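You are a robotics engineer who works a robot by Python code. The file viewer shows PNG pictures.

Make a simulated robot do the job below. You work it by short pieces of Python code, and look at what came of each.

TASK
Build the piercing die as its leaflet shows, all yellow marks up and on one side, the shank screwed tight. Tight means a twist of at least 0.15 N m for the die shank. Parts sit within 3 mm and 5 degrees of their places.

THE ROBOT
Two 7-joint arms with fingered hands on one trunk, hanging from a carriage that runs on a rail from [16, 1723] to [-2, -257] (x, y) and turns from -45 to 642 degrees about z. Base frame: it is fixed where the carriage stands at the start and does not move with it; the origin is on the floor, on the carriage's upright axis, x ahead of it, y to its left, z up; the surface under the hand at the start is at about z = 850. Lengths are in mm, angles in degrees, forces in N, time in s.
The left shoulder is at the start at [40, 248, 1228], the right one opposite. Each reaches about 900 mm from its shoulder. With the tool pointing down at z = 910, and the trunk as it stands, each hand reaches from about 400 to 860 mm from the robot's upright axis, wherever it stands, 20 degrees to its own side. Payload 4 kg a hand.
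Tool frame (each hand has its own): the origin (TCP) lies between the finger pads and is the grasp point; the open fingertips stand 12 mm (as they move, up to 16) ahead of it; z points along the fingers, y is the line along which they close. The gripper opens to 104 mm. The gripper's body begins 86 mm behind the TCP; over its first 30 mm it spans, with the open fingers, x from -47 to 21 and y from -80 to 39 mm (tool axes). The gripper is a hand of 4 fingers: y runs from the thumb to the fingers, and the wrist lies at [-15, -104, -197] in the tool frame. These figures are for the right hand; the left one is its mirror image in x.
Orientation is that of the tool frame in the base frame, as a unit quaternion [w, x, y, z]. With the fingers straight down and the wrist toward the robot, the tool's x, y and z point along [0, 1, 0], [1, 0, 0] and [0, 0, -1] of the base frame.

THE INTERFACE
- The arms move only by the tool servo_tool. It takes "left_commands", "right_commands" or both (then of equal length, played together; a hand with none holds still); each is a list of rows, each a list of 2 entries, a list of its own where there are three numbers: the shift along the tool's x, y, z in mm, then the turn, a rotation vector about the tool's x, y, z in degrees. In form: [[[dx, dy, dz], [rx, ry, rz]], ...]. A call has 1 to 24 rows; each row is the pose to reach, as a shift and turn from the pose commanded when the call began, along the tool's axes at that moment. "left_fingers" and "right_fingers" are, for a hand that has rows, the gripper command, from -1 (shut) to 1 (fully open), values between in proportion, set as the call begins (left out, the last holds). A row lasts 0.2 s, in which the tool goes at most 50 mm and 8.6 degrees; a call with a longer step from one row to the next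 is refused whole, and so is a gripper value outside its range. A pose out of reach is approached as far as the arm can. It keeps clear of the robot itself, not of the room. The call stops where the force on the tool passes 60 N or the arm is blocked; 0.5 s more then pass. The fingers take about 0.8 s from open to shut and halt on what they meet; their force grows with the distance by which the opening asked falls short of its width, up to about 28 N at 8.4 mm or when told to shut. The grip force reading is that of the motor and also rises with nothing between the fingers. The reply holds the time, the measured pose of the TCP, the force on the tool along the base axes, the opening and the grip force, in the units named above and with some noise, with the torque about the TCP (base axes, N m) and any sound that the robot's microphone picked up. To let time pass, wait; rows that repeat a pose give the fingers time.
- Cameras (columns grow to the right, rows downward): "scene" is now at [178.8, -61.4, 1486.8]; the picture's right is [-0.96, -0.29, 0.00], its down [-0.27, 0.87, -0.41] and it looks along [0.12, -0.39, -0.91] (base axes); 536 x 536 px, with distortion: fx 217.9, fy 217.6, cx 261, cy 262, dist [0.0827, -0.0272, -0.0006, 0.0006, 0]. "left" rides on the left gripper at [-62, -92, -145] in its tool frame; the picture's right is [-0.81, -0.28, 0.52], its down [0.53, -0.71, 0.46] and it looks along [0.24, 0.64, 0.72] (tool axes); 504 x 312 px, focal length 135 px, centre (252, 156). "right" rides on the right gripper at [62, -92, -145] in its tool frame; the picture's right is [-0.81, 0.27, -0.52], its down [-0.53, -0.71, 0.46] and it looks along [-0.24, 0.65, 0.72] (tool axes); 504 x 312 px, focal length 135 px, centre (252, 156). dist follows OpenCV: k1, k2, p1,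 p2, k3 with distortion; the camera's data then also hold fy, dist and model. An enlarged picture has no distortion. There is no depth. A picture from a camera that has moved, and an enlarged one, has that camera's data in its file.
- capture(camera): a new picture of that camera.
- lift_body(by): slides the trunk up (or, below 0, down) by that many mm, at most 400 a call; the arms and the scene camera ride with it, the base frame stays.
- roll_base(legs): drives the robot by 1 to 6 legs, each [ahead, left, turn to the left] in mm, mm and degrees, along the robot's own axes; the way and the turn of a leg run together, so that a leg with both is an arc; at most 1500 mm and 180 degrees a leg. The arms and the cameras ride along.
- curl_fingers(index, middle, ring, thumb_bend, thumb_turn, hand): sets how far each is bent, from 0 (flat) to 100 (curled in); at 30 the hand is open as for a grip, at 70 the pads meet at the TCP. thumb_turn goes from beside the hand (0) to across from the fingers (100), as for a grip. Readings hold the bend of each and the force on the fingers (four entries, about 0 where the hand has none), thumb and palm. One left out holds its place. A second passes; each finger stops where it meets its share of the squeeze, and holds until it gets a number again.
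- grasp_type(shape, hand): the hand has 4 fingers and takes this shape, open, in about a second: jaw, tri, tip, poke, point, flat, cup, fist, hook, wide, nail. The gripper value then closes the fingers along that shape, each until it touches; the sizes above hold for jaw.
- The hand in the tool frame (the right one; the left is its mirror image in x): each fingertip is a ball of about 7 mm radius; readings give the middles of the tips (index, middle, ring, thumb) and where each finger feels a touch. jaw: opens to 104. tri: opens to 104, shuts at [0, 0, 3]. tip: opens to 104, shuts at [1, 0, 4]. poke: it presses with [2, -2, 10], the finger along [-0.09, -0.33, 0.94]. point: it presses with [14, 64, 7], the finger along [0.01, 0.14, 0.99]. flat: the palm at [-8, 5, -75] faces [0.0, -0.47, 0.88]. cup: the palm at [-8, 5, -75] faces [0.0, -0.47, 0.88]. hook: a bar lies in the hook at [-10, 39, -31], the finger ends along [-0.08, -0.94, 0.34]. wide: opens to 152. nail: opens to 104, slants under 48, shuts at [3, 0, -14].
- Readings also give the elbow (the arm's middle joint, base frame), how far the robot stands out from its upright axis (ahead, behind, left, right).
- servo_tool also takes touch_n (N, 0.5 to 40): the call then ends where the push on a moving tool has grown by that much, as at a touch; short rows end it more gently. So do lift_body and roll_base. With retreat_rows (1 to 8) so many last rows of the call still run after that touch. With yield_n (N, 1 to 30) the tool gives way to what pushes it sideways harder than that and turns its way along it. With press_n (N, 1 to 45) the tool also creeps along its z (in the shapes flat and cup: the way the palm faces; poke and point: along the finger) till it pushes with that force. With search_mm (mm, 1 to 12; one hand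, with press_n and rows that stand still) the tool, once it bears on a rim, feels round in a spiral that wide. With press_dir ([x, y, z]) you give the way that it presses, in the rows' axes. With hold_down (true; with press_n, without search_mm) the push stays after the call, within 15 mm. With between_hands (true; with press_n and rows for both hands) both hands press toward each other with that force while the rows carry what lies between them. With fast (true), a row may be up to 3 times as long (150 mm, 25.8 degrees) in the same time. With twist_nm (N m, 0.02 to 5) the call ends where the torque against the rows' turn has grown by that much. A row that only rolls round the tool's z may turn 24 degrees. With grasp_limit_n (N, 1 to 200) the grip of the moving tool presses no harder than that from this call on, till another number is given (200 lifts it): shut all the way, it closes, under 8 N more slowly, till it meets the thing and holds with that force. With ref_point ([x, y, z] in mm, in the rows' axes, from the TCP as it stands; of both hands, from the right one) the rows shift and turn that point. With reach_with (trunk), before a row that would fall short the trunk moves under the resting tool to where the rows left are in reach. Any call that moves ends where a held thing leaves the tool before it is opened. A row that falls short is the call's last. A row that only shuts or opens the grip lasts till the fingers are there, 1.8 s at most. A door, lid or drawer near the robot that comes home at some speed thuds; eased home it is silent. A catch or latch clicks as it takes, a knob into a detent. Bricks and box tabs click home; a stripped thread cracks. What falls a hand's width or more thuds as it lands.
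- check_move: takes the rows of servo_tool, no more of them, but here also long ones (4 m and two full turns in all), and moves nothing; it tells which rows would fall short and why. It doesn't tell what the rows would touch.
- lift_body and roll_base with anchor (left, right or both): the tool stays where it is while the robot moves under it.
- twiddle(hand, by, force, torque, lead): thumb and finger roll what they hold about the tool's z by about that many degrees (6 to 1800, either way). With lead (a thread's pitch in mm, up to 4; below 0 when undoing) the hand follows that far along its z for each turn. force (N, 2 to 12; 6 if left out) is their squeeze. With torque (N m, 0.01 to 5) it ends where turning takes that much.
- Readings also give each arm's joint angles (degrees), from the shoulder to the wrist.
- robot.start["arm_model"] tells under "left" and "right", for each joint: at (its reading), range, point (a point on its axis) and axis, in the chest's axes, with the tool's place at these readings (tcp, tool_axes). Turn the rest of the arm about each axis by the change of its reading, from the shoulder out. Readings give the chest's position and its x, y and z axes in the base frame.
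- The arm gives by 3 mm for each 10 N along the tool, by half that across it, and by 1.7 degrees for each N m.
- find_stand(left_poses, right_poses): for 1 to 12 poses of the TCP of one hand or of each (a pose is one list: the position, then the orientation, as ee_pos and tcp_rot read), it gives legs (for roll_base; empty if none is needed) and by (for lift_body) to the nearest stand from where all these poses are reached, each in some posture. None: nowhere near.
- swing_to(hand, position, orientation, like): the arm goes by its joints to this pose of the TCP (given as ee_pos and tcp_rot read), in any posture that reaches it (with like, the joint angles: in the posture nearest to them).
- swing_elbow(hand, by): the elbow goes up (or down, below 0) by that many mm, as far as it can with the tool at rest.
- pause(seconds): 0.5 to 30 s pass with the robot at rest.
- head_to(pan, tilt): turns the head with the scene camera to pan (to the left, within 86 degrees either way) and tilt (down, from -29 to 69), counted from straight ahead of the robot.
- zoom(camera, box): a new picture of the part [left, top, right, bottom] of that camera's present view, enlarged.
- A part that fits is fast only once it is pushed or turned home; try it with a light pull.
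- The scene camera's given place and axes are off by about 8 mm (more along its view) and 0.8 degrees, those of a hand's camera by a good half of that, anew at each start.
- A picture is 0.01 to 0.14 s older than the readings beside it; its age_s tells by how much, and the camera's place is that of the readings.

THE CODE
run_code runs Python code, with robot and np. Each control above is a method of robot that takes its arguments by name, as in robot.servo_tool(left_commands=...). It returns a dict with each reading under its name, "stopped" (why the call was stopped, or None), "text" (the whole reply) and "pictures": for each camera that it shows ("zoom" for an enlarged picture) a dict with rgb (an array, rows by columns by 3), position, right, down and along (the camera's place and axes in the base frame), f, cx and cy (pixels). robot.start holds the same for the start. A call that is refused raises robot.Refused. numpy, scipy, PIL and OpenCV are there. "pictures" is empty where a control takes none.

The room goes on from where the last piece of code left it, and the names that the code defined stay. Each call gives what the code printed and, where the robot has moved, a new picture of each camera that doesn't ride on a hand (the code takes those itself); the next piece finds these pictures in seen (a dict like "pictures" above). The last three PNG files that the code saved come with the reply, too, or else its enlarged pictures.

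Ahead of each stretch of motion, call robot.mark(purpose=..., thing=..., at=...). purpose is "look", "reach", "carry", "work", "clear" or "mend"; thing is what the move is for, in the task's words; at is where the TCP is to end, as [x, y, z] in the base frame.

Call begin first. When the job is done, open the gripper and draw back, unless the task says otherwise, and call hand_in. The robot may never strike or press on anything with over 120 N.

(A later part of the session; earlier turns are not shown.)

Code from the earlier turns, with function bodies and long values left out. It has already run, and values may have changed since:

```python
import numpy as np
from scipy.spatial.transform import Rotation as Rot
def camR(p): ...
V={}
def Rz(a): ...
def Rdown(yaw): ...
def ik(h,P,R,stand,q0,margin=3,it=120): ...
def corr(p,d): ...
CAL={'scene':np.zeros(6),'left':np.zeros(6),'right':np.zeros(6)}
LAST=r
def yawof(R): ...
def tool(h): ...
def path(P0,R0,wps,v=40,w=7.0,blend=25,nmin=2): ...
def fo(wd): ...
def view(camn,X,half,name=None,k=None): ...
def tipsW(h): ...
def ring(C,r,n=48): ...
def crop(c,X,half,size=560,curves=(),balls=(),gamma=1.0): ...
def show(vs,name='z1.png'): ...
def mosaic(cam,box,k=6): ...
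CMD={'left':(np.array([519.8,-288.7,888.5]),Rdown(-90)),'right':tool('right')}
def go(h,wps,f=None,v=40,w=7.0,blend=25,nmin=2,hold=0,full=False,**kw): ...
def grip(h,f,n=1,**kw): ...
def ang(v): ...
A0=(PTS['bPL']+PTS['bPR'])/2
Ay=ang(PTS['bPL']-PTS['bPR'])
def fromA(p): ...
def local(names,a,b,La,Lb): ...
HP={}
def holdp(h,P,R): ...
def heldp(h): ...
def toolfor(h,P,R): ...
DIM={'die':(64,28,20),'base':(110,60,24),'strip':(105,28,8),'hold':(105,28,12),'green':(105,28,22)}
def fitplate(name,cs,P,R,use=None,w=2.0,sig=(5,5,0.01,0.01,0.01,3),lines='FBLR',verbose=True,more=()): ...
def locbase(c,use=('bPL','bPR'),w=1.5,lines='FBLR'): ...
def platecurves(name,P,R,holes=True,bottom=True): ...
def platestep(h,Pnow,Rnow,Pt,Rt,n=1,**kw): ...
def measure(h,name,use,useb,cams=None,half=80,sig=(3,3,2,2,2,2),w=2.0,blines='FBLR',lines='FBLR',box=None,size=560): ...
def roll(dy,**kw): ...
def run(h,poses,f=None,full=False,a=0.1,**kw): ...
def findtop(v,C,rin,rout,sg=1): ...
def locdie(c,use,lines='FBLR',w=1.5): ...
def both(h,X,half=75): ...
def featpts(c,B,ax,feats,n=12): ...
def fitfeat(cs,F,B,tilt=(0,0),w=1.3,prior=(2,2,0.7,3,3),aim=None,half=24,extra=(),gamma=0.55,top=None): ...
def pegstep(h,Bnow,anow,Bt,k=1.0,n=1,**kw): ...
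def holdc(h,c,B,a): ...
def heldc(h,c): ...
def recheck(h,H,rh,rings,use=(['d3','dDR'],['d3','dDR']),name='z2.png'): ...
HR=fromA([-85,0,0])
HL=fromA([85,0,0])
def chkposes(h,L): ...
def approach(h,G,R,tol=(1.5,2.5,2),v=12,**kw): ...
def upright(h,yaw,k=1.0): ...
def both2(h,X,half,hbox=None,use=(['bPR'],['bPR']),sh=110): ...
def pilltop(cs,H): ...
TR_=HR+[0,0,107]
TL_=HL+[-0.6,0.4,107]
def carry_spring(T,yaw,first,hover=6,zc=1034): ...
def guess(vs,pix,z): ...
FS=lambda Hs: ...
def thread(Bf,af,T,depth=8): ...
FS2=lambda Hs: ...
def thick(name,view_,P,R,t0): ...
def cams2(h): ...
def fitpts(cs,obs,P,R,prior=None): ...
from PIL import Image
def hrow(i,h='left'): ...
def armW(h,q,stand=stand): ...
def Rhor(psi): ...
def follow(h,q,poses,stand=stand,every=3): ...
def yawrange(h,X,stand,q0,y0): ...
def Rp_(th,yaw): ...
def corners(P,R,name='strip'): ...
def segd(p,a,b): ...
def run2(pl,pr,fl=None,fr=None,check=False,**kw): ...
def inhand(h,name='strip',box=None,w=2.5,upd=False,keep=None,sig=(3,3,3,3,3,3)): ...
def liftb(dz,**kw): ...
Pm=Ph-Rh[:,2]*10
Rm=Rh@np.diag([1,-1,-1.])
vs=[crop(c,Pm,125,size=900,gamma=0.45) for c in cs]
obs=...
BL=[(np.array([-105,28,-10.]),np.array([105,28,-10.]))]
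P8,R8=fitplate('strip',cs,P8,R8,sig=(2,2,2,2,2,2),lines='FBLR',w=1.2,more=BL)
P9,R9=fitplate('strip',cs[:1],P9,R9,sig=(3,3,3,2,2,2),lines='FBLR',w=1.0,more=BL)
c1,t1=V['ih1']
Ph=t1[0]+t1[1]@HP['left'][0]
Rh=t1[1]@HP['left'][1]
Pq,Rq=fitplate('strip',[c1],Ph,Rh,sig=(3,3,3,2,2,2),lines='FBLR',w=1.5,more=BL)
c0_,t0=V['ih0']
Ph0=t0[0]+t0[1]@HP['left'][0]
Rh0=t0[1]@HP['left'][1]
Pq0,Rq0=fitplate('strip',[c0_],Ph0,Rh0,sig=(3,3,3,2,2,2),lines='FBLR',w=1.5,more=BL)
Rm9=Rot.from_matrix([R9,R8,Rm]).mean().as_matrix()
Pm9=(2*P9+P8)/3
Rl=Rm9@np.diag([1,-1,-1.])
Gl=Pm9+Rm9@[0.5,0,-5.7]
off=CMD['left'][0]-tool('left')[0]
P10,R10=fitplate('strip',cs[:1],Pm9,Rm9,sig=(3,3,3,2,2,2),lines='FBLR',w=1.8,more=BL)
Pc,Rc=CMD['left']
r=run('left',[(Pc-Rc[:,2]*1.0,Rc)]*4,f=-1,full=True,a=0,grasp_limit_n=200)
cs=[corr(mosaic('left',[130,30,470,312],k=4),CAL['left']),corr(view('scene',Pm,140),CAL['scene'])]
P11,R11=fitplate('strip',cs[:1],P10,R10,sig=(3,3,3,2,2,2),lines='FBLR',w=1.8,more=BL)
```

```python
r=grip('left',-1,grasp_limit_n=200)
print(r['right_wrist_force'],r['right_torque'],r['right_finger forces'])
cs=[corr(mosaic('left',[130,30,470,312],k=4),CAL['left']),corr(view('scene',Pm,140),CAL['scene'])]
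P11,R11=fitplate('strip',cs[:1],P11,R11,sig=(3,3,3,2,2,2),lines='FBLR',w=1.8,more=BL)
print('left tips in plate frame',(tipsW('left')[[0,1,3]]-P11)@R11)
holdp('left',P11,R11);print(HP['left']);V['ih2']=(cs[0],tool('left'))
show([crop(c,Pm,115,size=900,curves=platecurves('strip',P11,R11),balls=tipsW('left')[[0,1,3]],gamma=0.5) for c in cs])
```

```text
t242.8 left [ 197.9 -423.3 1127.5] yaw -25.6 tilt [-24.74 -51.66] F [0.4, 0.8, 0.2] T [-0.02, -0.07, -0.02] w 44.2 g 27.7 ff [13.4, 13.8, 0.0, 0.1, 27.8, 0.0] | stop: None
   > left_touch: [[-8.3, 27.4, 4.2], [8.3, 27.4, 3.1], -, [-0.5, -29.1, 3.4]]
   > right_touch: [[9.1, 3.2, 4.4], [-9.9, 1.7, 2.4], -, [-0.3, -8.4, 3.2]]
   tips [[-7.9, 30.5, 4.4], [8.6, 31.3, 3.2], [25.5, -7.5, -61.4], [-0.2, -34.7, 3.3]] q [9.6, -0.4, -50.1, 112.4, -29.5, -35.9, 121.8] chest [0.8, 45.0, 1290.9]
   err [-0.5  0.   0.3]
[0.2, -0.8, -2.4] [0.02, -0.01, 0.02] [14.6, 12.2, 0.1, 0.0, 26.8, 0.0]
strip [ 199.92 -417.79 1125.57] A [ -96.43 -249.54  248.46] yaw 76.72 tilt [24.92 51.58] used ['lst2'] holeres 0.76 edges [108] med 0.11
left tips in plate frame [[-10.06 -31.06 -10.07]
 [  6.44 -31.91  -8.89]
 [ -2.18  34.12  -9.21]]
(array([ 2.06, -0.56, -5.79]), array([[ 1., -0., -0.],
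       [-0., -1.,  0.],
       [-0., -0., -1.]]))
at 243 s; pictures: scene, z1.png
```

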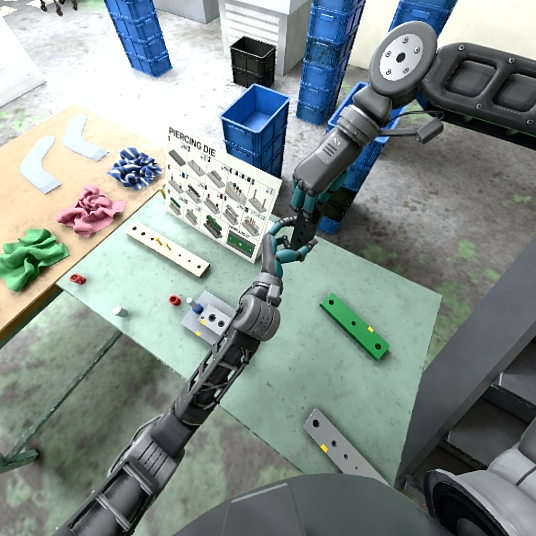

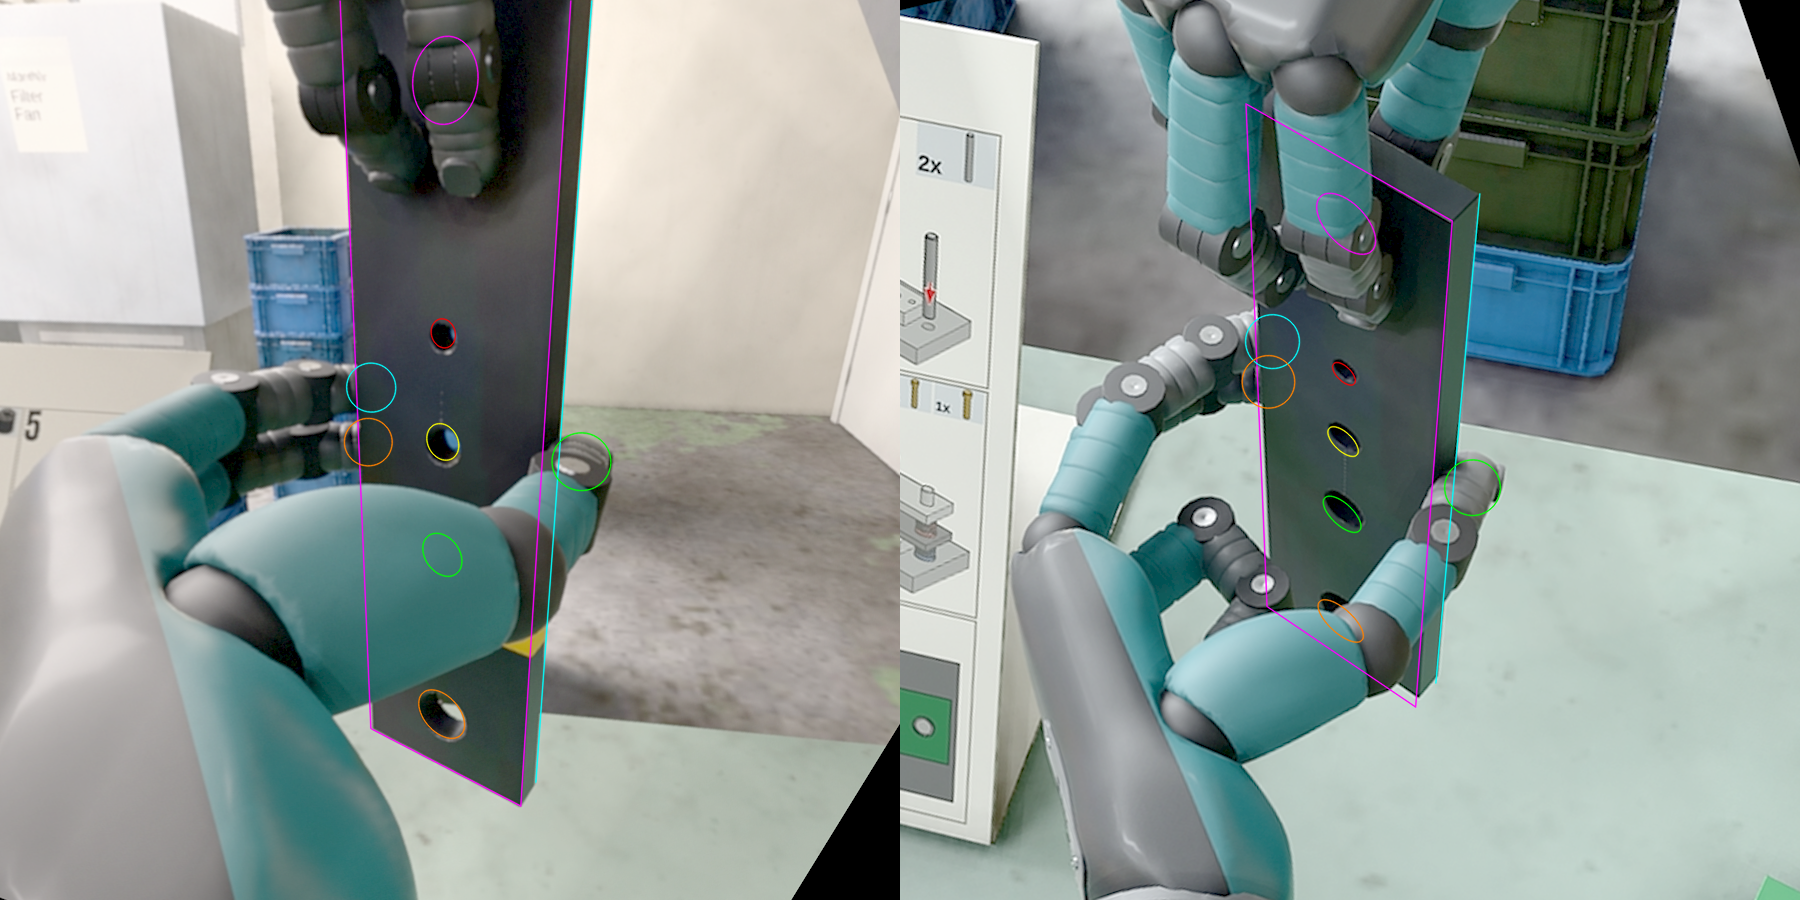

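```python
print(TL_,TR_,HL,HR)
TC=(TL_+TR_)/2;dd=(TL_-TR_)*np.sign((TL_-TR_)[0]);YP=ang(dd);print(TC,YP,np.linalg.norm(dd))
Ph_,Rh_=toolfor('left',TC+[0,0,19],Rz(YP));print(Ph_,yawof(Rh_))
Pc,Rc=CMD['left'];Pr,Rr0=CMD['right']
pl=[(Pc,Rc)]*4+path(Pc,Rc,[(np.array([255,-300,1105.]),Rp_(35,-72)),(Ph_+[0,0,45],Rh_),(Ph_,Rh_)],v=42,w=8.3,blend=25)
pr=[(Pr,Rr0)]+path(Pr,Rr0,[(Pr+[0,0,60],Rr0),(np.array([-40,-500,1245.]),Rdown(20))],v=35,blend=20)
print(len(pl),len(pr))
q=LAST['left_joint angles'];st2=(45.0,-46,1291)
for i,(P,R) in enumerate(pl):
    k=corners(P+R@HP['left'][0],R@HP['left'][1]);q,e=ik('left',P,R,st2,q);a=armW('left',q,st2)
    print(i,P.round(),'low',k[k[:,2].argmin()].round(),'top',k[k[:,2].argmax()].round(),'right',pr[min(i,len(pr)-1)][0].round(),'fore',[int(segd(t,a[3],a[5])) for t in (TL_,TR_)])
run2(pl,pr,check=True)
```

```text
[ 383.2  -169.66  984.11] [ 213.81 -168.38  984.11] [ 383.8  -170.06  877.11] [ 213.81 -168.38  877.11]
[ 298.5  -169.02  984.11] -0.4325749243662078 169.39653722186208
[ 296.43 -169.58  997.32] -90.59535436852391
20 12
0 [ 198. -423. 1127.] low [ 222. -437. 1020.] top [ 175. -408. 1230.] right [ 198. -420. 1204.] fore [210, 108]
1 [ 198. -423. 1127.] low [ 222. -437. 1020.] top [ 175. -408. 1230.] right [ 198. -420. 1216.] fore [210, 108]
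2 [ 198. -423. 1127.] low [ 222. -437. 1020.] top [ 175. -408. 1230.] right [ 198. -420. 1244.] fore [210, 108]
3 [ 198. -423. 1127.] low [ 222. -437. 1020.] top [ 175. -408. 1230.] right [ 184. -425. 1262.] fore [210, 108]
4 [ 201. -418. 1126.] low [ 177. -403. 1019.] top [ 224. -431. 1230.] right [ 153. -436. 1260.] fore [202, 114]
5 [ 206. -406. 1124.] low [ 192. -383. 1017.] top [ 221. -427. 1228.] right [ 121. -446. 1258.] fore [189, 131]
6 [ 213. -391. 1121.] low [ 210. -359. 1015.] top [ 217. -420. 1224.] right [  88. -457. 1255.] fore [183, 158]
7 [ 220. -377. 1119.] low [ 229. -337. 1016.] top [ 212. -413. 1219.] right [  56. -468. 1253.] fore [187, 186]
8 [ 227. -362. 1116.] low [ 249. -316. 1017.] top [ 206. -404. 1212.] right [  24. -479. 1250.] fore [199, 213]
9 [ 233. -347. 1113.] low [ 268. -297. 1021.] top [ 201. -394. 1203.] right [  -8. -489. 1248.] fore [214, 237]
10 [ 240. -332. 1111.] low [ 287. -279. 1026.] top [ 196. -383. 1194.] right [ -31. -497. 1246.] fore [231, 260]
11 [ 247. -318. 1108.] low [ 306. -263. 1032.] top [ 191. -370. 1183.] right [ -40. -500. 1245.] fore [248, 280]
12 [ 254. -302. 1105.] low [ 324. -248. 1038.] top [ 187. -354. 1170.] right [ -40. -500. 1245.] fore [262, 297]
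13 [ 262. -278. 1094.] low [ 343. -227. 1038.] top [ 185. -327. 1150.] right [ -40. -500. 1245.] fore [271, 302]
14 [ 271. -250. 1081.] low [ 362. -205. 1037.] top [ 184. -294. 1125.] right [ -40. -500. 1245.] fore [276, 300]
15 [ 279. -223. 1068.] low [ 378. -183. 1037.] top [ 185. -262. 1100.] right [ -40. -500. 1245.] fore [280, 298]
16 [ 288. -195. 1055.] low [ 392. -161. 1037.] top [ 188. -228. 1073.] right [ -40. -500. 1245.] fore [282, 295]
17 [ 295. -173. 1036.] low [ 402. -145. 1029.] top [ 192. -201. 1043.] right [ -40. -500. 1245.] fore [276, 285]
18 [ 296. -170. 1009.] low [ 404. -142. 1005.] top [ 404. -142. 1015.] right [ -40. -500. 1245.] fore [255, 263]
19 [ 296. -170.  997.] low [ 404. -142.  993.] top [ 404. -142. 1003.] right [ -40. -500. 1245.] fore [245, 254]
every row is in reach
left fingertips at the last pose, as now bent (base frame): [[287.0, -201.0, 992.0], [304.0, -201.0, 993.0], [321.0, -163.0, 1057.0], [296.0, -136.0, 993.0]]
right fingertips at the last pose, as now bent (base frame): [[-37.0, -492.0, 1240.0], [-32.0, -509.0, 1240.0], [-37.0, -527.0, 1310.0], [-53.0, -506.0, 1241.0]]
at 243 s; pictures: scene
```

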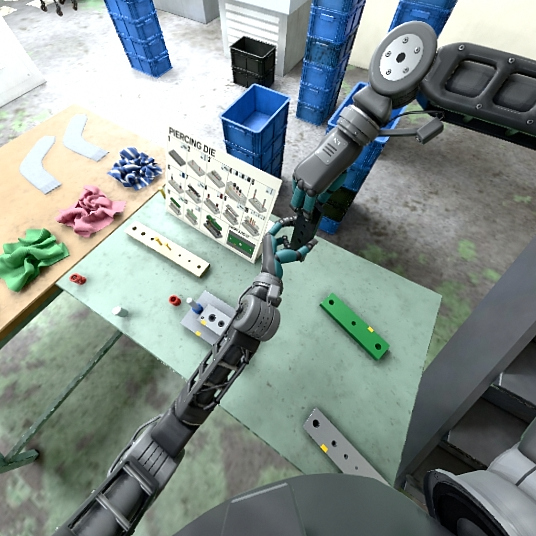

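```python
Ph_=Ph_+[0,0,2]
pl=[(Pc,Rc)]*5+path(Pc,Rc,[(np.array([255,-300,1105.]),Rp_(35,-72)),(Ph_+[0,0,45],Rh_),(Ph_,Rh_)],v=42,w=8.3,blend=25)
pr=[(Pr,Rr0)]*2+path(Pr,Rr0,[(Pr+[0,0,62],Rr0),(np.array([-40,-500,1245.]),Rdown(20))],v=33,blend=18)
robot.mark(purpose='carry',thing='stripper plate onto the two pillars, mark up',at=[float(v) for v in fromA([0,0,32])])
r=run2(pl,pr,fr=fo(70))
cs=cams2('left');Ph,Rh=heldp('left');print('pred',Ph,ang(Rh[:,0]),np.degrees(Rh[:2,2]))
P12,R12=fitplate('strip',cs,Ph,Rh,sig=(3,3,3,2,2,2),lines='FBLR',w=2.5,more=BL)
print('left tips in plate frame',(tipsW('left')[[0,1,3]]-P12)@R12)
show([crop(c,Ph,125,size=900,curves=platecurves('strip',P12,R12)+[ring(TL_,7.9),ring(TR_,7.9)],gamma=0.6) for c in cs])
```

```text
t248.5 left [ 293.9 -171.2  994.7] yaw -90.7 tilt [-0.   -0.11] F [0.8, 0.5, -2.2] T [-0.06, -0.04, -0.05] w 42.2 g 28.1 ff [13.2, 13.9, 0.0, 0.0, 27.1, 0.1] | stop: None
   > left_touch: [[-8.4, 26.4, 4.2], [8.3, 26.1, 4.5], -, [-1.1, -30.3, 3.1]]
   tips [[-8.7, 29.7, 3.8], [8.1, 30.1, 4.2], [24.6, -4.3, -65.8], [-1.4, -34.0, 3.1]] q [58.3, 53.7, -80.1, 139.3, 41.3, -64.9, 43.3] chest [-0.3, 45.2, 1293.6]
t248.5 right [ -42.3 -500.7 1244.4] yaw 20.2 tilt [ 0.35 -0.1 ] F [-0.1, -0.9, -0.6] T [0.01, -0.04, 0.0] w 69.3 g 0.1 ff [0.0, 0.0, 0.1, 0.0, 0.0, 0.0] | stop: None
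   > left_touch: [[-8.4, 26.4, 4.2], [8.3, 26.1, 4.5], -, [-1.1, -30.3, 3.1]]
   tips [[8.8, 41.7, 3.9], [-9.1, 41.8, 3.5], [-24.4, -7.4, -54.4], [-0.9, -43.4, 2.8]] q [-31.3, 80.1, 61.6, 113.6, 121.1, -93.6, -40.6] chest [-0.3, 45.2, 1293.6]
   err left [-2.53 -1.62 -4.62]
   err right [-2.3 -0.7 -0.6]
base [ 297.47 -170.06  876.67] A [-1.32 -0.86 -0.44] yaw -0.06 tilt [0.02 0.04] used [] holeres 0.00 edges [77] med 0.04
base [ 298.81 -169.25  876.57] A [ 0.   -0.03 -0.54] yaw -0.00 tilt [ 0.03 -0.  ] used [] holeres 0.00 edges [99] med 0.07
pred [ 295.97 -170.66 1000.49] -0.5246449423084864 [-0.06 -0.08]
strip [ 298.73 -168.45 1000.22] A [ -0.08   0.77 123.11] yaw -0.15 tilt [ 4.35 -0.44] used ['lst2', 'lst3', 'lstPR', 'sstPL', 'sst2', 'sst3', 'sstPR'] holeres 0.26 edges [110, 109] med 0.14
left tips in plate frame [[-12.74 -32.59 -10.04]
 [  4.05 -32.98  -9.16]
 [ -5.53  31.12  -9.35]]
at 249 s; pictures: scene, z1.png
```

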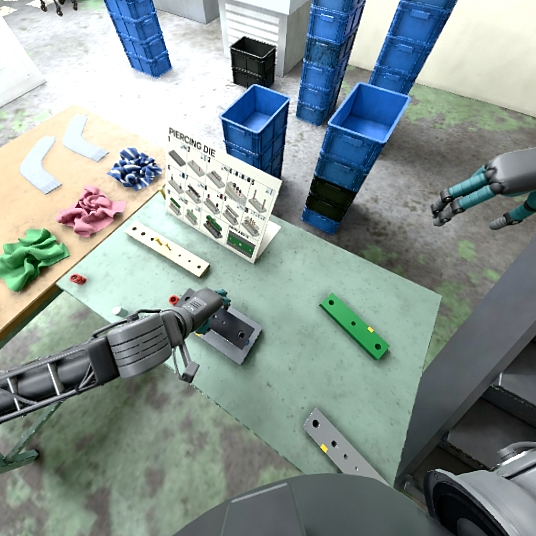

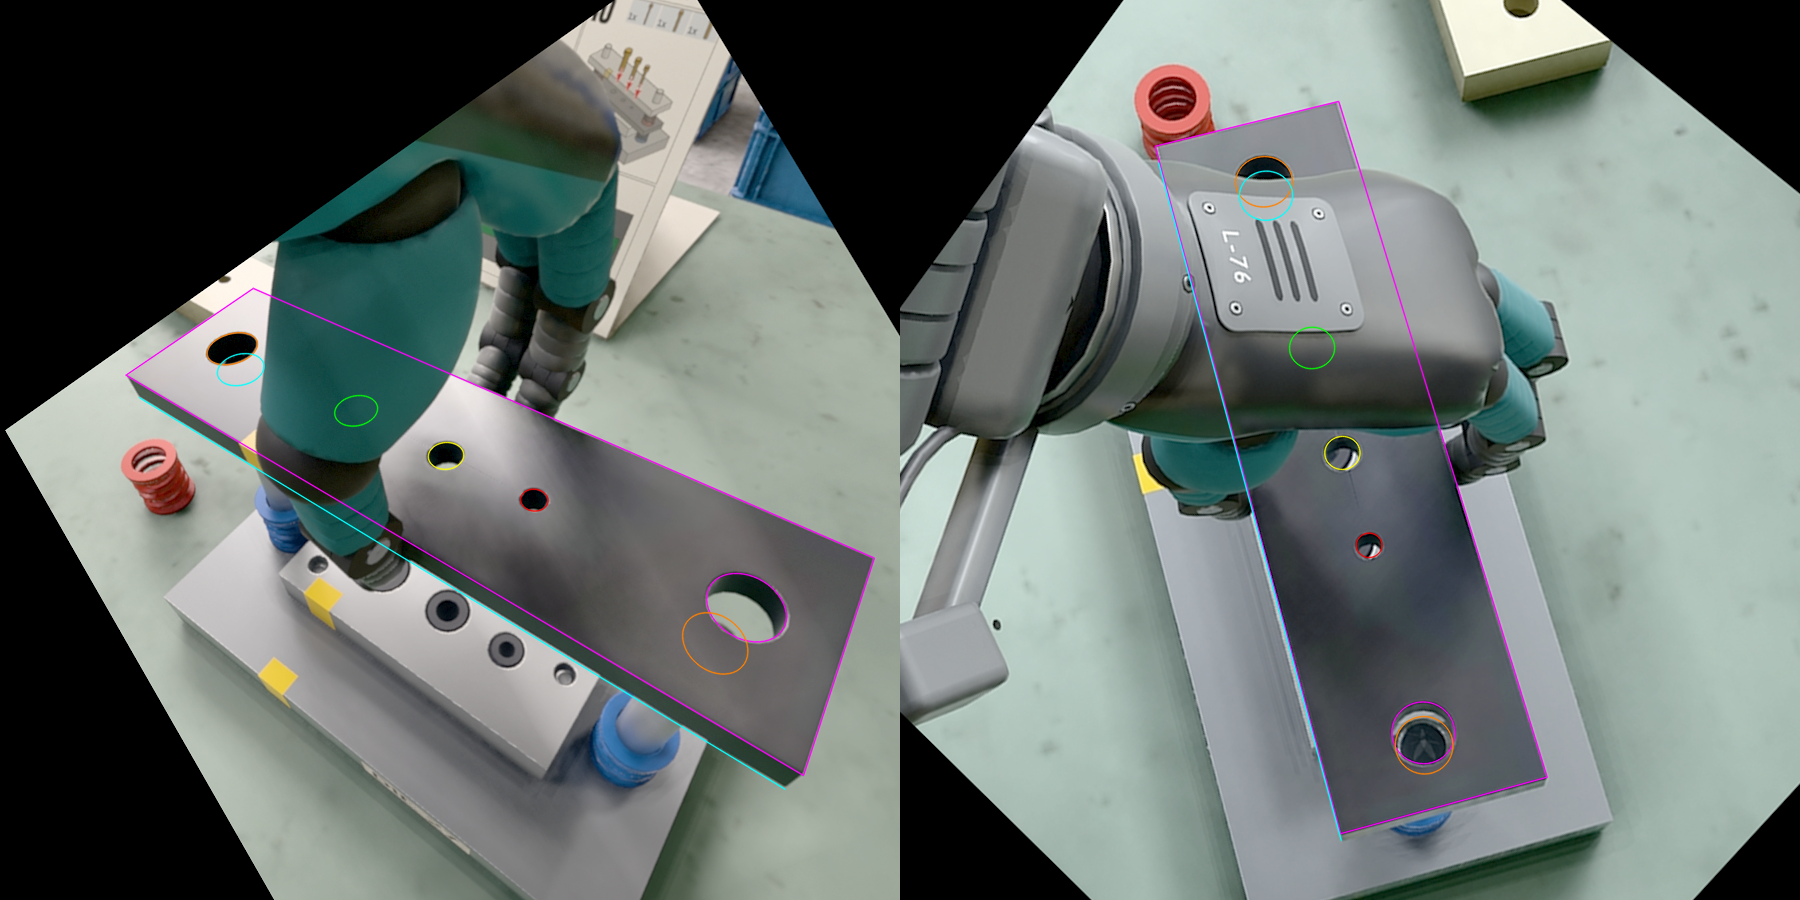

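```python
holdp('left',P12,R12)
r=platestep('left',P12,R12,TC+[0,0,13.0],Rz(YP),n=2,full=True)
def plmeas(name,h='left',P=None,R=None,w=2.0,shw=True,half=125):
    global cs
    cs=cams2(h);Ph,Rh=heldp(h) if P is None else (P,R);t=DIM[name][2]
    Pn,Rn=fitplate(name,cs,Ph,Rh,sig=(3,3,3,2,2,2),lines='FBLR',w=w,more=[(np.array([-105,28,-t*1.]),np.array([105,28,-t*1.]))])
    holdp(h,Pn,Rn)
    for s,T_ in ((85,TL_),(-85,TR_)): print('  hole bottom - pillar top',Pn+Rn@[s,0,-t]-T_)
    print('  tips in plate frame',((tipsW(h)[[0,1,3]]-Pn)@Rn).ravel())
    if shw: show([crop(c,Pn,half,size=900,curves=platecurves(name,Pn,Rn)+[ring(TL_,7.9),ring(TR_,7.9)],gamma=0.6) for c in cs])
    return Pn,Rn
P13,R13=plmeas('strip')
```

```text
t249.4 left [ 295. -170.  992.] yaw -90.4 tilt [ 4.24 -0.36] F [-0.1, 0.7, -3.5] T [-0.01, 0.01, -0.01] w 42.1 g 27.8 ff [13.6, 13.3, 0.0, 0.0, 27.1, 0.1] | stop: None
   > left_touch: [[-8.7, 26.0, 4.9], [7.9, 25.6, 4.1], -, [-0.5, -30.4, 2.4]]
   tips [[-8.7, 29.7, 3.8], [8.1, 30.1, 4.2], [24.6, -4.3, -65.8], [-1.4, -34.0, 3.1]] q [58.1, 51.8, -81.4, 140.3, 36.1, -69.0, 44.6] chest [-0.5, 45.4, 1293.5]
   err [-1.65  0.21 -3.88]
base [ 299.41 -169.43  877.04] A [ 0.61 -0.2  -0.08] yaw 0.03 tilt [0.   0.88] used [] holeres 0.00 edges [80] med 0.03
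base [ 299.1  -169.36  877.41] A [ 0.3  -0.14  0.3 ] yaw 0.03 tilt [-0.96  0.01] used [] holeres 0.00 edges [103] med 0.08
strip [ 301.11 -167.77  998.29] A [  2.29   1.48 121.18] yaw -0.00 tilt [0.36 1.22] used ['lst3', 'sst3', 'sstPR'] holeres 0.63 edges [59, 100] med 0.20
  hole bottom - pillar top [2.84 0.84 3.67]
  hole bottom - pillar top [2.25 1.25 4.7 ]
  tips in plate frame [-14.31 -31.82 -11.32   2.47 -32.17 -10.38  -7.32  31.88  -9.05]
at 249 s; pictures: scene, z1.png
```

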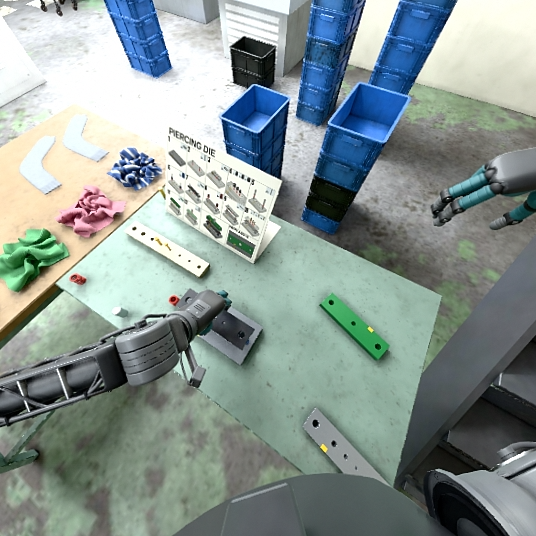

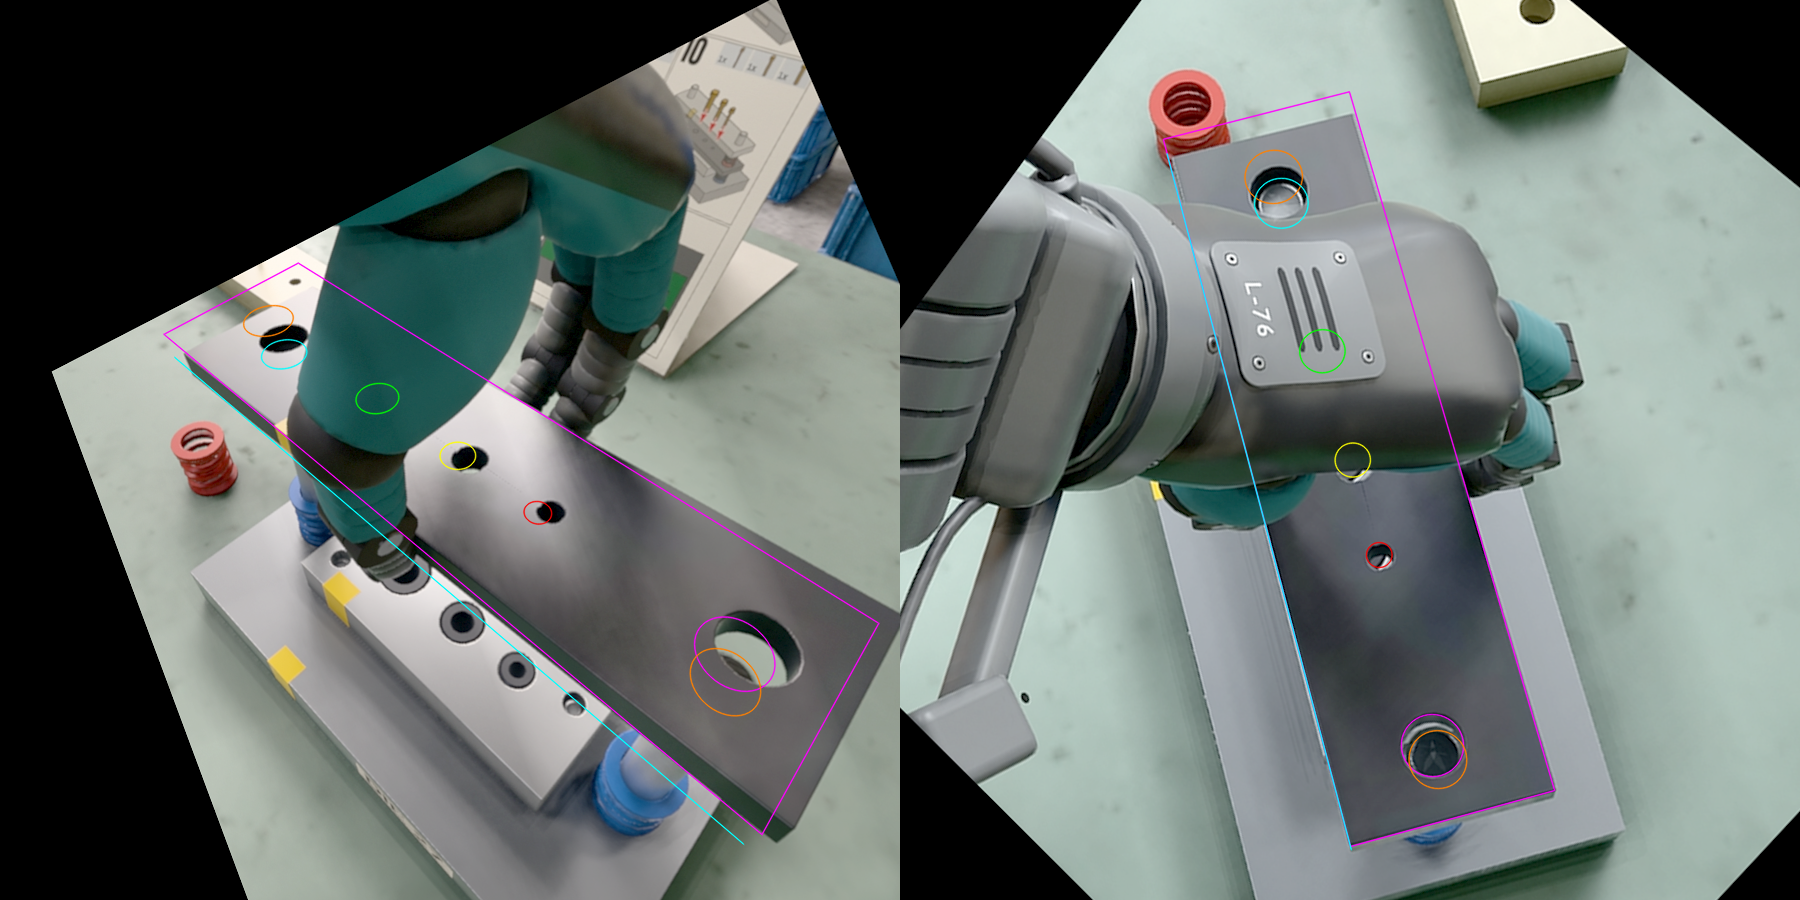

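```python
best_=[]
for tl in (3,4.5,6):
    Rg_=Rz(YP)@Rot.from_euler('y',tl,degrees=True).as_matrix()
    Pn,Rn=fitplate('strip',cs,np.array([298.5,-168.8,997.5]),Rg_,sig=(3,3,3,2,2,2),lines='FBLR',w=2.5,more=BL)
    best_.append((Pn,Rn))
Pn,Rn=best_[1]
for s,T_ in ((85,TL_),(-85,TR_)): print('  hole bottom - pillar top',Pn+Rn@[s,0,-10]-T_)
print('  tips in plate frame',((tipsW('left')[[0,1,3]]-Pn)@Rn))
show([crop(c,Pn,125,size=900,curves=platecurves('strip',Pn,Rn)+[ring(TL_,7.9),ring(TR_,7.9)],gamma=0.6) for c in cs])
print(LAST['text'][:900])
```

```text
strip [ 298.53 -168.6   998.69] A [ -0.28   0.62 121.58] yaw -0.76 tilt [ 5.02 -2.54] used ['lstPL', 'lst2', 'lst3', 'lstPR', 'sstPL'] holeres 0.95 edges [94, 88] med 0.21
strip [ 298.65 -168.51  998.73] A [ -0.16   0.71 121.62] yaw -0.74 tilt [ 5.09 -2.62] used ['lstPL', 'lst2', 'lst3', 'lstPR', 'sstPL', 'sstPR'] holeres 1.18 edges [84, 82] med 0.16
strip [ 299.47 -167.85  999.45] A [  0.65   1.38 122.34] yaw -0.30 tilt [ 5.98 -1.92] used ['lstPR', 'sstPL', 'sst2', 'sst3', 'sstPR'] holeres 1.90 edges [70, 100] med 0.20
  hole bottom - pillar top [-0.81 -0.31 -2.98]
  hole bottom - pillar top [-0.68  2.26 12.32]
  tips in plate frame [[-10.48 -31.93 -10.6 ]
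 [  6.16 -31.94  -8.24]
 [ -4.41  31.89 -11.97]]
time: 249.4
left_ee_pos: [295.0, -170.0, 992.0]
left_tcp_rot: [0.003, 0.999, -0.003, 0.037]
left_wrist_force: [-0.1, 0.7, -3.5]
left_torque: [-0.01, 0.01, -0.01]
left_gripper_width: 42.1
left_grasp_force: 27.8
left_shape: tri
left_bend: [52.0, 52.0, 100.0, 55.0, 100.0]
left_finger forces: [13.6, 13.3, 0.0, 0.0, 27.1, 0.1]
left_fingertips: [[-8.7, 29.7, 3.8], [8.1, 30.1, 4.2], [24.6, -4.3, -65.8], [-1.4, -34.0, 3.1]]
left_touch: [[-8.7, 26.0, 4.9], [7.9, 25.6, 4.1], -, [-0.5, -30.4, 2.4]]
left_joint angles: [58.1, 51.8, -81.4, 140.3, 36.1, -69.0, 44.6]
left_elbow: [509.2, 215.6, 1176.4]
right_ee_pos: [-42.5, -500.5, 1244.3]
right_tcp_rot: [0.002, 0.572, 0.82, 0.001]
right_wrist_force: [-1.0, 0.3, 0.0]
right_torque: [0.02, 0.02, 0.0]
right_gripper_width: 69.3
right_grasp_force: 0.1
right_shape: tri
right_bend: [43.0, 43.0, 95.0, 45.0, 99.0]
right_finger forces: [0.0, 0.1, 0.1, 0.1, 0.1, 0.
at 249 s; pictures: z1.png
```

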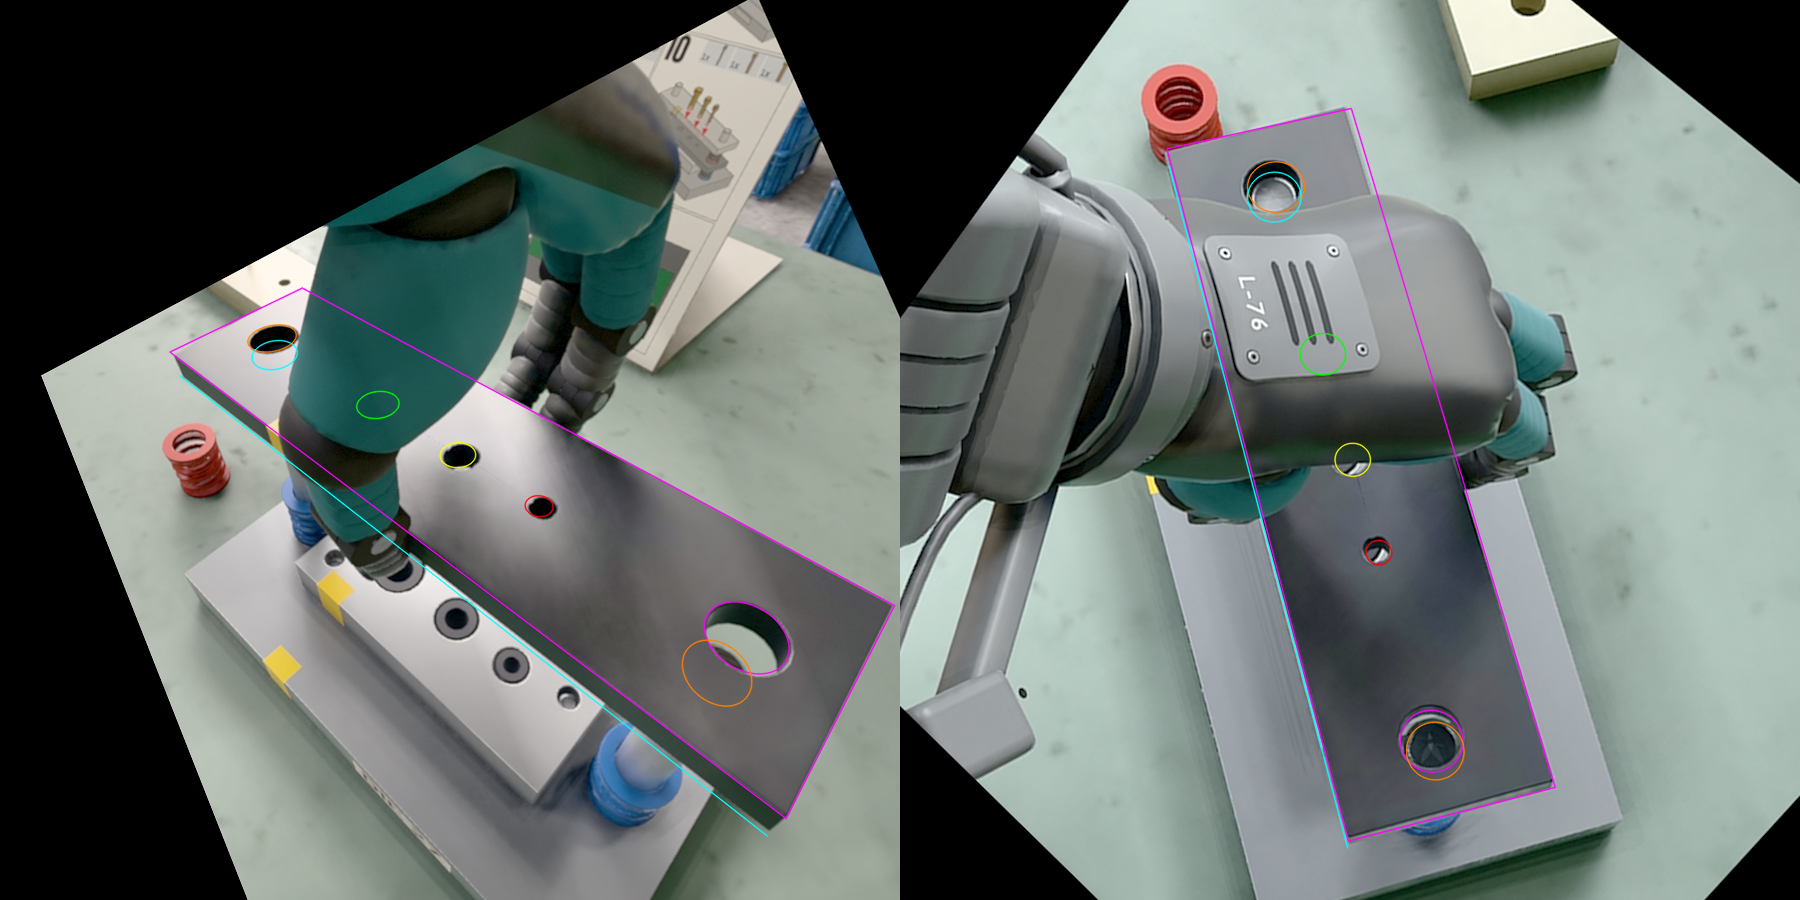

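```python
def locbase(c,use=('bPL','bPR'),w=1.5,lines='FBLR',verbose=False):
    P,R=fitplate('base',[c],A0,Rz(Ay),use=[use],w=w,sig=(.9,.9,.5,.004,.004,.15),lines=lines,verbose=verbose)
    if np.degrees(np.hypot(*R[:2,2]))>0.3: print('   (loc tilt outlier)',np.degrees(R[:2,2]))
    Q=Rz(Ay)@R.T;q=dict(c);q['position']=A0+Q@(c['position']-P);q['right'],q['down'],q['along']=(Q@camR(c)).T;q['dloc']=P-A0;return q
cs=cams2('left');print([c['dloc'] for c in cs])
for k in range(2):
    Pn,Rn=fitplate('strip',cs,Pn,Rz(YP)@Rot.from_euler('y',5,degrees=True).as_matrix() if k==0 else Rn,sig=(3,3,3,2,2,2),lines='FBLR',w=2.2,more=BL)
for s,T_ in ((85,TL_),(-85,TR_)): print('  hole bottom - pillar top',Pn+Rn@[s,0,-10]-T_)
print('  tips in plate frame',((tipsW('left')[[0,1,3]]-Pn)@Rn))
cv_=platecurves('strip',Pn,Rn)+[ring(TL_,7.9),ring(TR_,7.9),ring(TR_,6.4),ring(TL_,6.4)]
a=[crop(c,X,28,size=450,curves=cv_,gamma=0.6) for X in (TL_+[0,0,5],TR_+[0,0,12]) for c in cs]
b=[crop(c,Pn,125,size=900,curves=cv_,gamma=0.6) for c in cs]
Image.fromarray(np.vstack([np.hstack([v['draw'] for v in b]),np.hstack([v['draw'] for v in a])])).save('z1.png')
```

```text
[array([ 0.6 , -0.16, -0.64]), array([ 0.21, -0.17, -0.17])]
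strip [ 298.15 -168.06  997.44] A [ -0.67   1.16 120.33] yaw -0.35 tilt [ 4.38 -0.27] used ['lstPL', 'lst2', 'lst3', 'lstPR', 'sstPL', 'sst2', 'sst3', 'sstPR'] holeres 0.55 edges [112, 97] med 0.14
strip [ 298.16 -168.07  997.42] A [ -0.65   1.15 120.31] yaw -0.35 tilt [ 4.38 -0.28] used ['lstPL', 'lst2', 'lst3', 'lstPR', 'sstPL', 'sst3', 'sstPR'] holeres 0.38 edges [112, 97] med 0.14
  hole bottom - pillar top [-1.06  0.28 -3.17]
  hole bottom - pillar top [-1.15  1.72  9.84]
  tips in plate frame [[-10.46 -31.82 -10.4 ]
 [  6.21 -32.05  -8.27]
 [ -3.94  31.95  -9.25]]
at 249 s; pictures: z1.png
```

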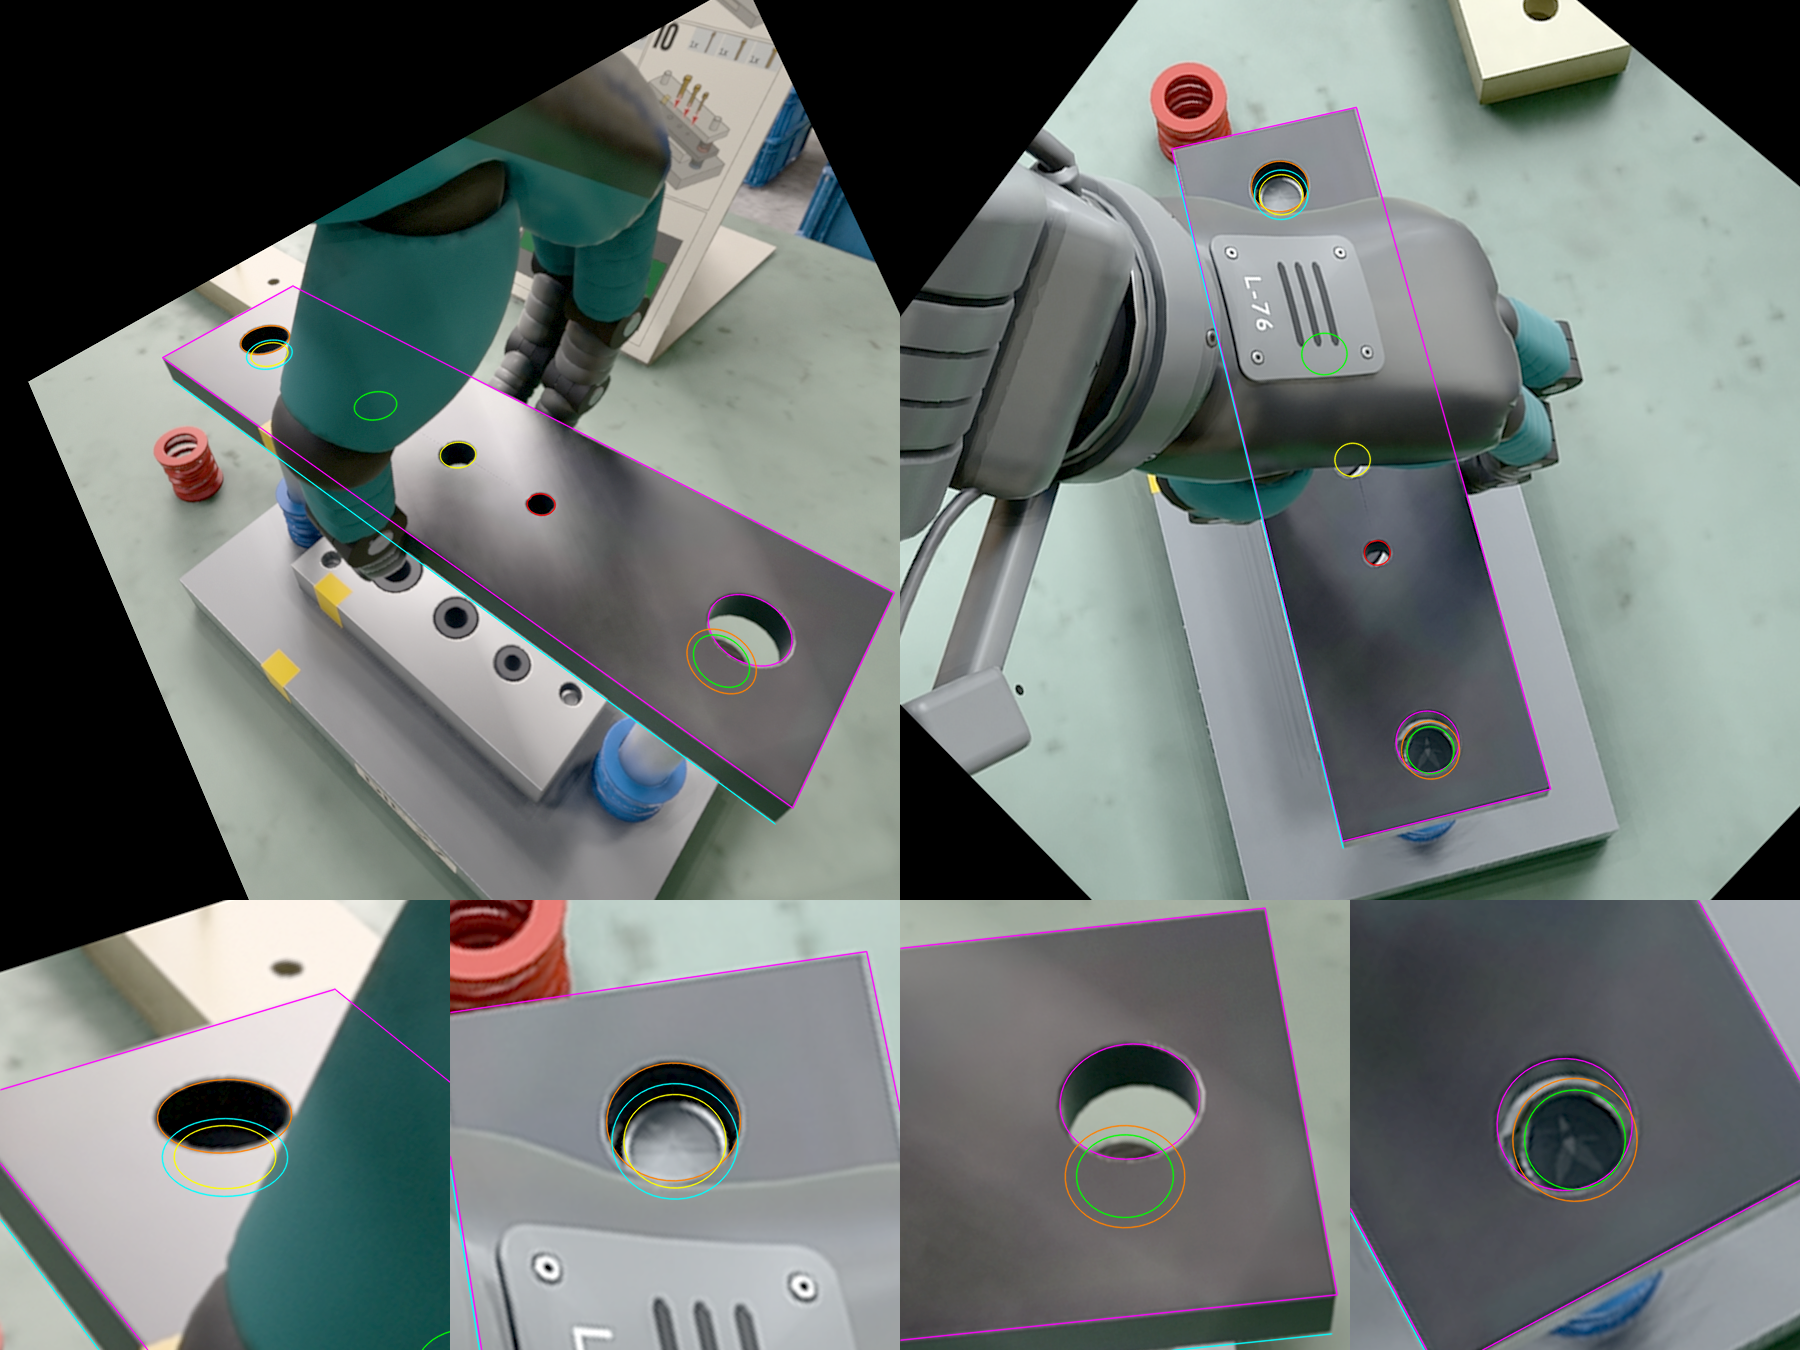

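```python
holdp('left',Pn,Rn)
r=platestep('left',Pn,Rn,Pn+[0.8,-0.9,-7],Rz(0.45)@Rn,n=4,full=True,touch_n=6)
P14,R14=plmeas('strip',P=heldp('left')[0],R=Rz(YP)@Rot.from_euler('y',3.5,degrees=True).as_matrix(),w=3)
```

```text
t250.7 left [ 295.9 -170.3  984.1] yaw -89.9 tilt [ 4.01 -0.23] F [0.4, -0.5, -2.7] T [-0.03, 0.0, 0.03] w 42.1 g 28.1 ff [13.6, 13.5, 0.0, 0.0, 27.0, 0.0] | stop: None
   > left_touch: [[-9.0, 26.2, 3.9], [7.5, 25.4, 3.3], -, [-1.3, -30.1, 3.0]]
   tips [[-8.7, 29.7, 3.8], [8.1, 30.1, 4.2], [24.6, -4.3, -65.8], [-1.4, -34.0, 3.1]] q [57.3, 52.0, -81.8, 139.5, 35.2, -68.3, 44.7] chest [-0.4, 45.2, 1293.6]
   (resync, err [-1.57  0.84 -4.78] )
strip [ 301.01 -168.7   989.33] A [  2.2    0.54 112.22] yaw 0.09 tilt [ 4.78 -0.23] used ['lstPL', 'lst2', 'lst3', 'lstPR', 'sstPL', 'sst1', 'sst2', 'sst3', 'sstPR'] holeres 0.70 edges [111, 97] med 0.14
  hole bottom - pillar top [  1.68   0.3  -11.84]
  hole bottom - pillar top [1.67 0.42 2.35]
  tips in plate frame [-12.37 -31.48 -10.48   4.3  -31.7   -8.3   -5.88  32.3   -9.19]
at 251 s; pictures: scene, z1.png
```

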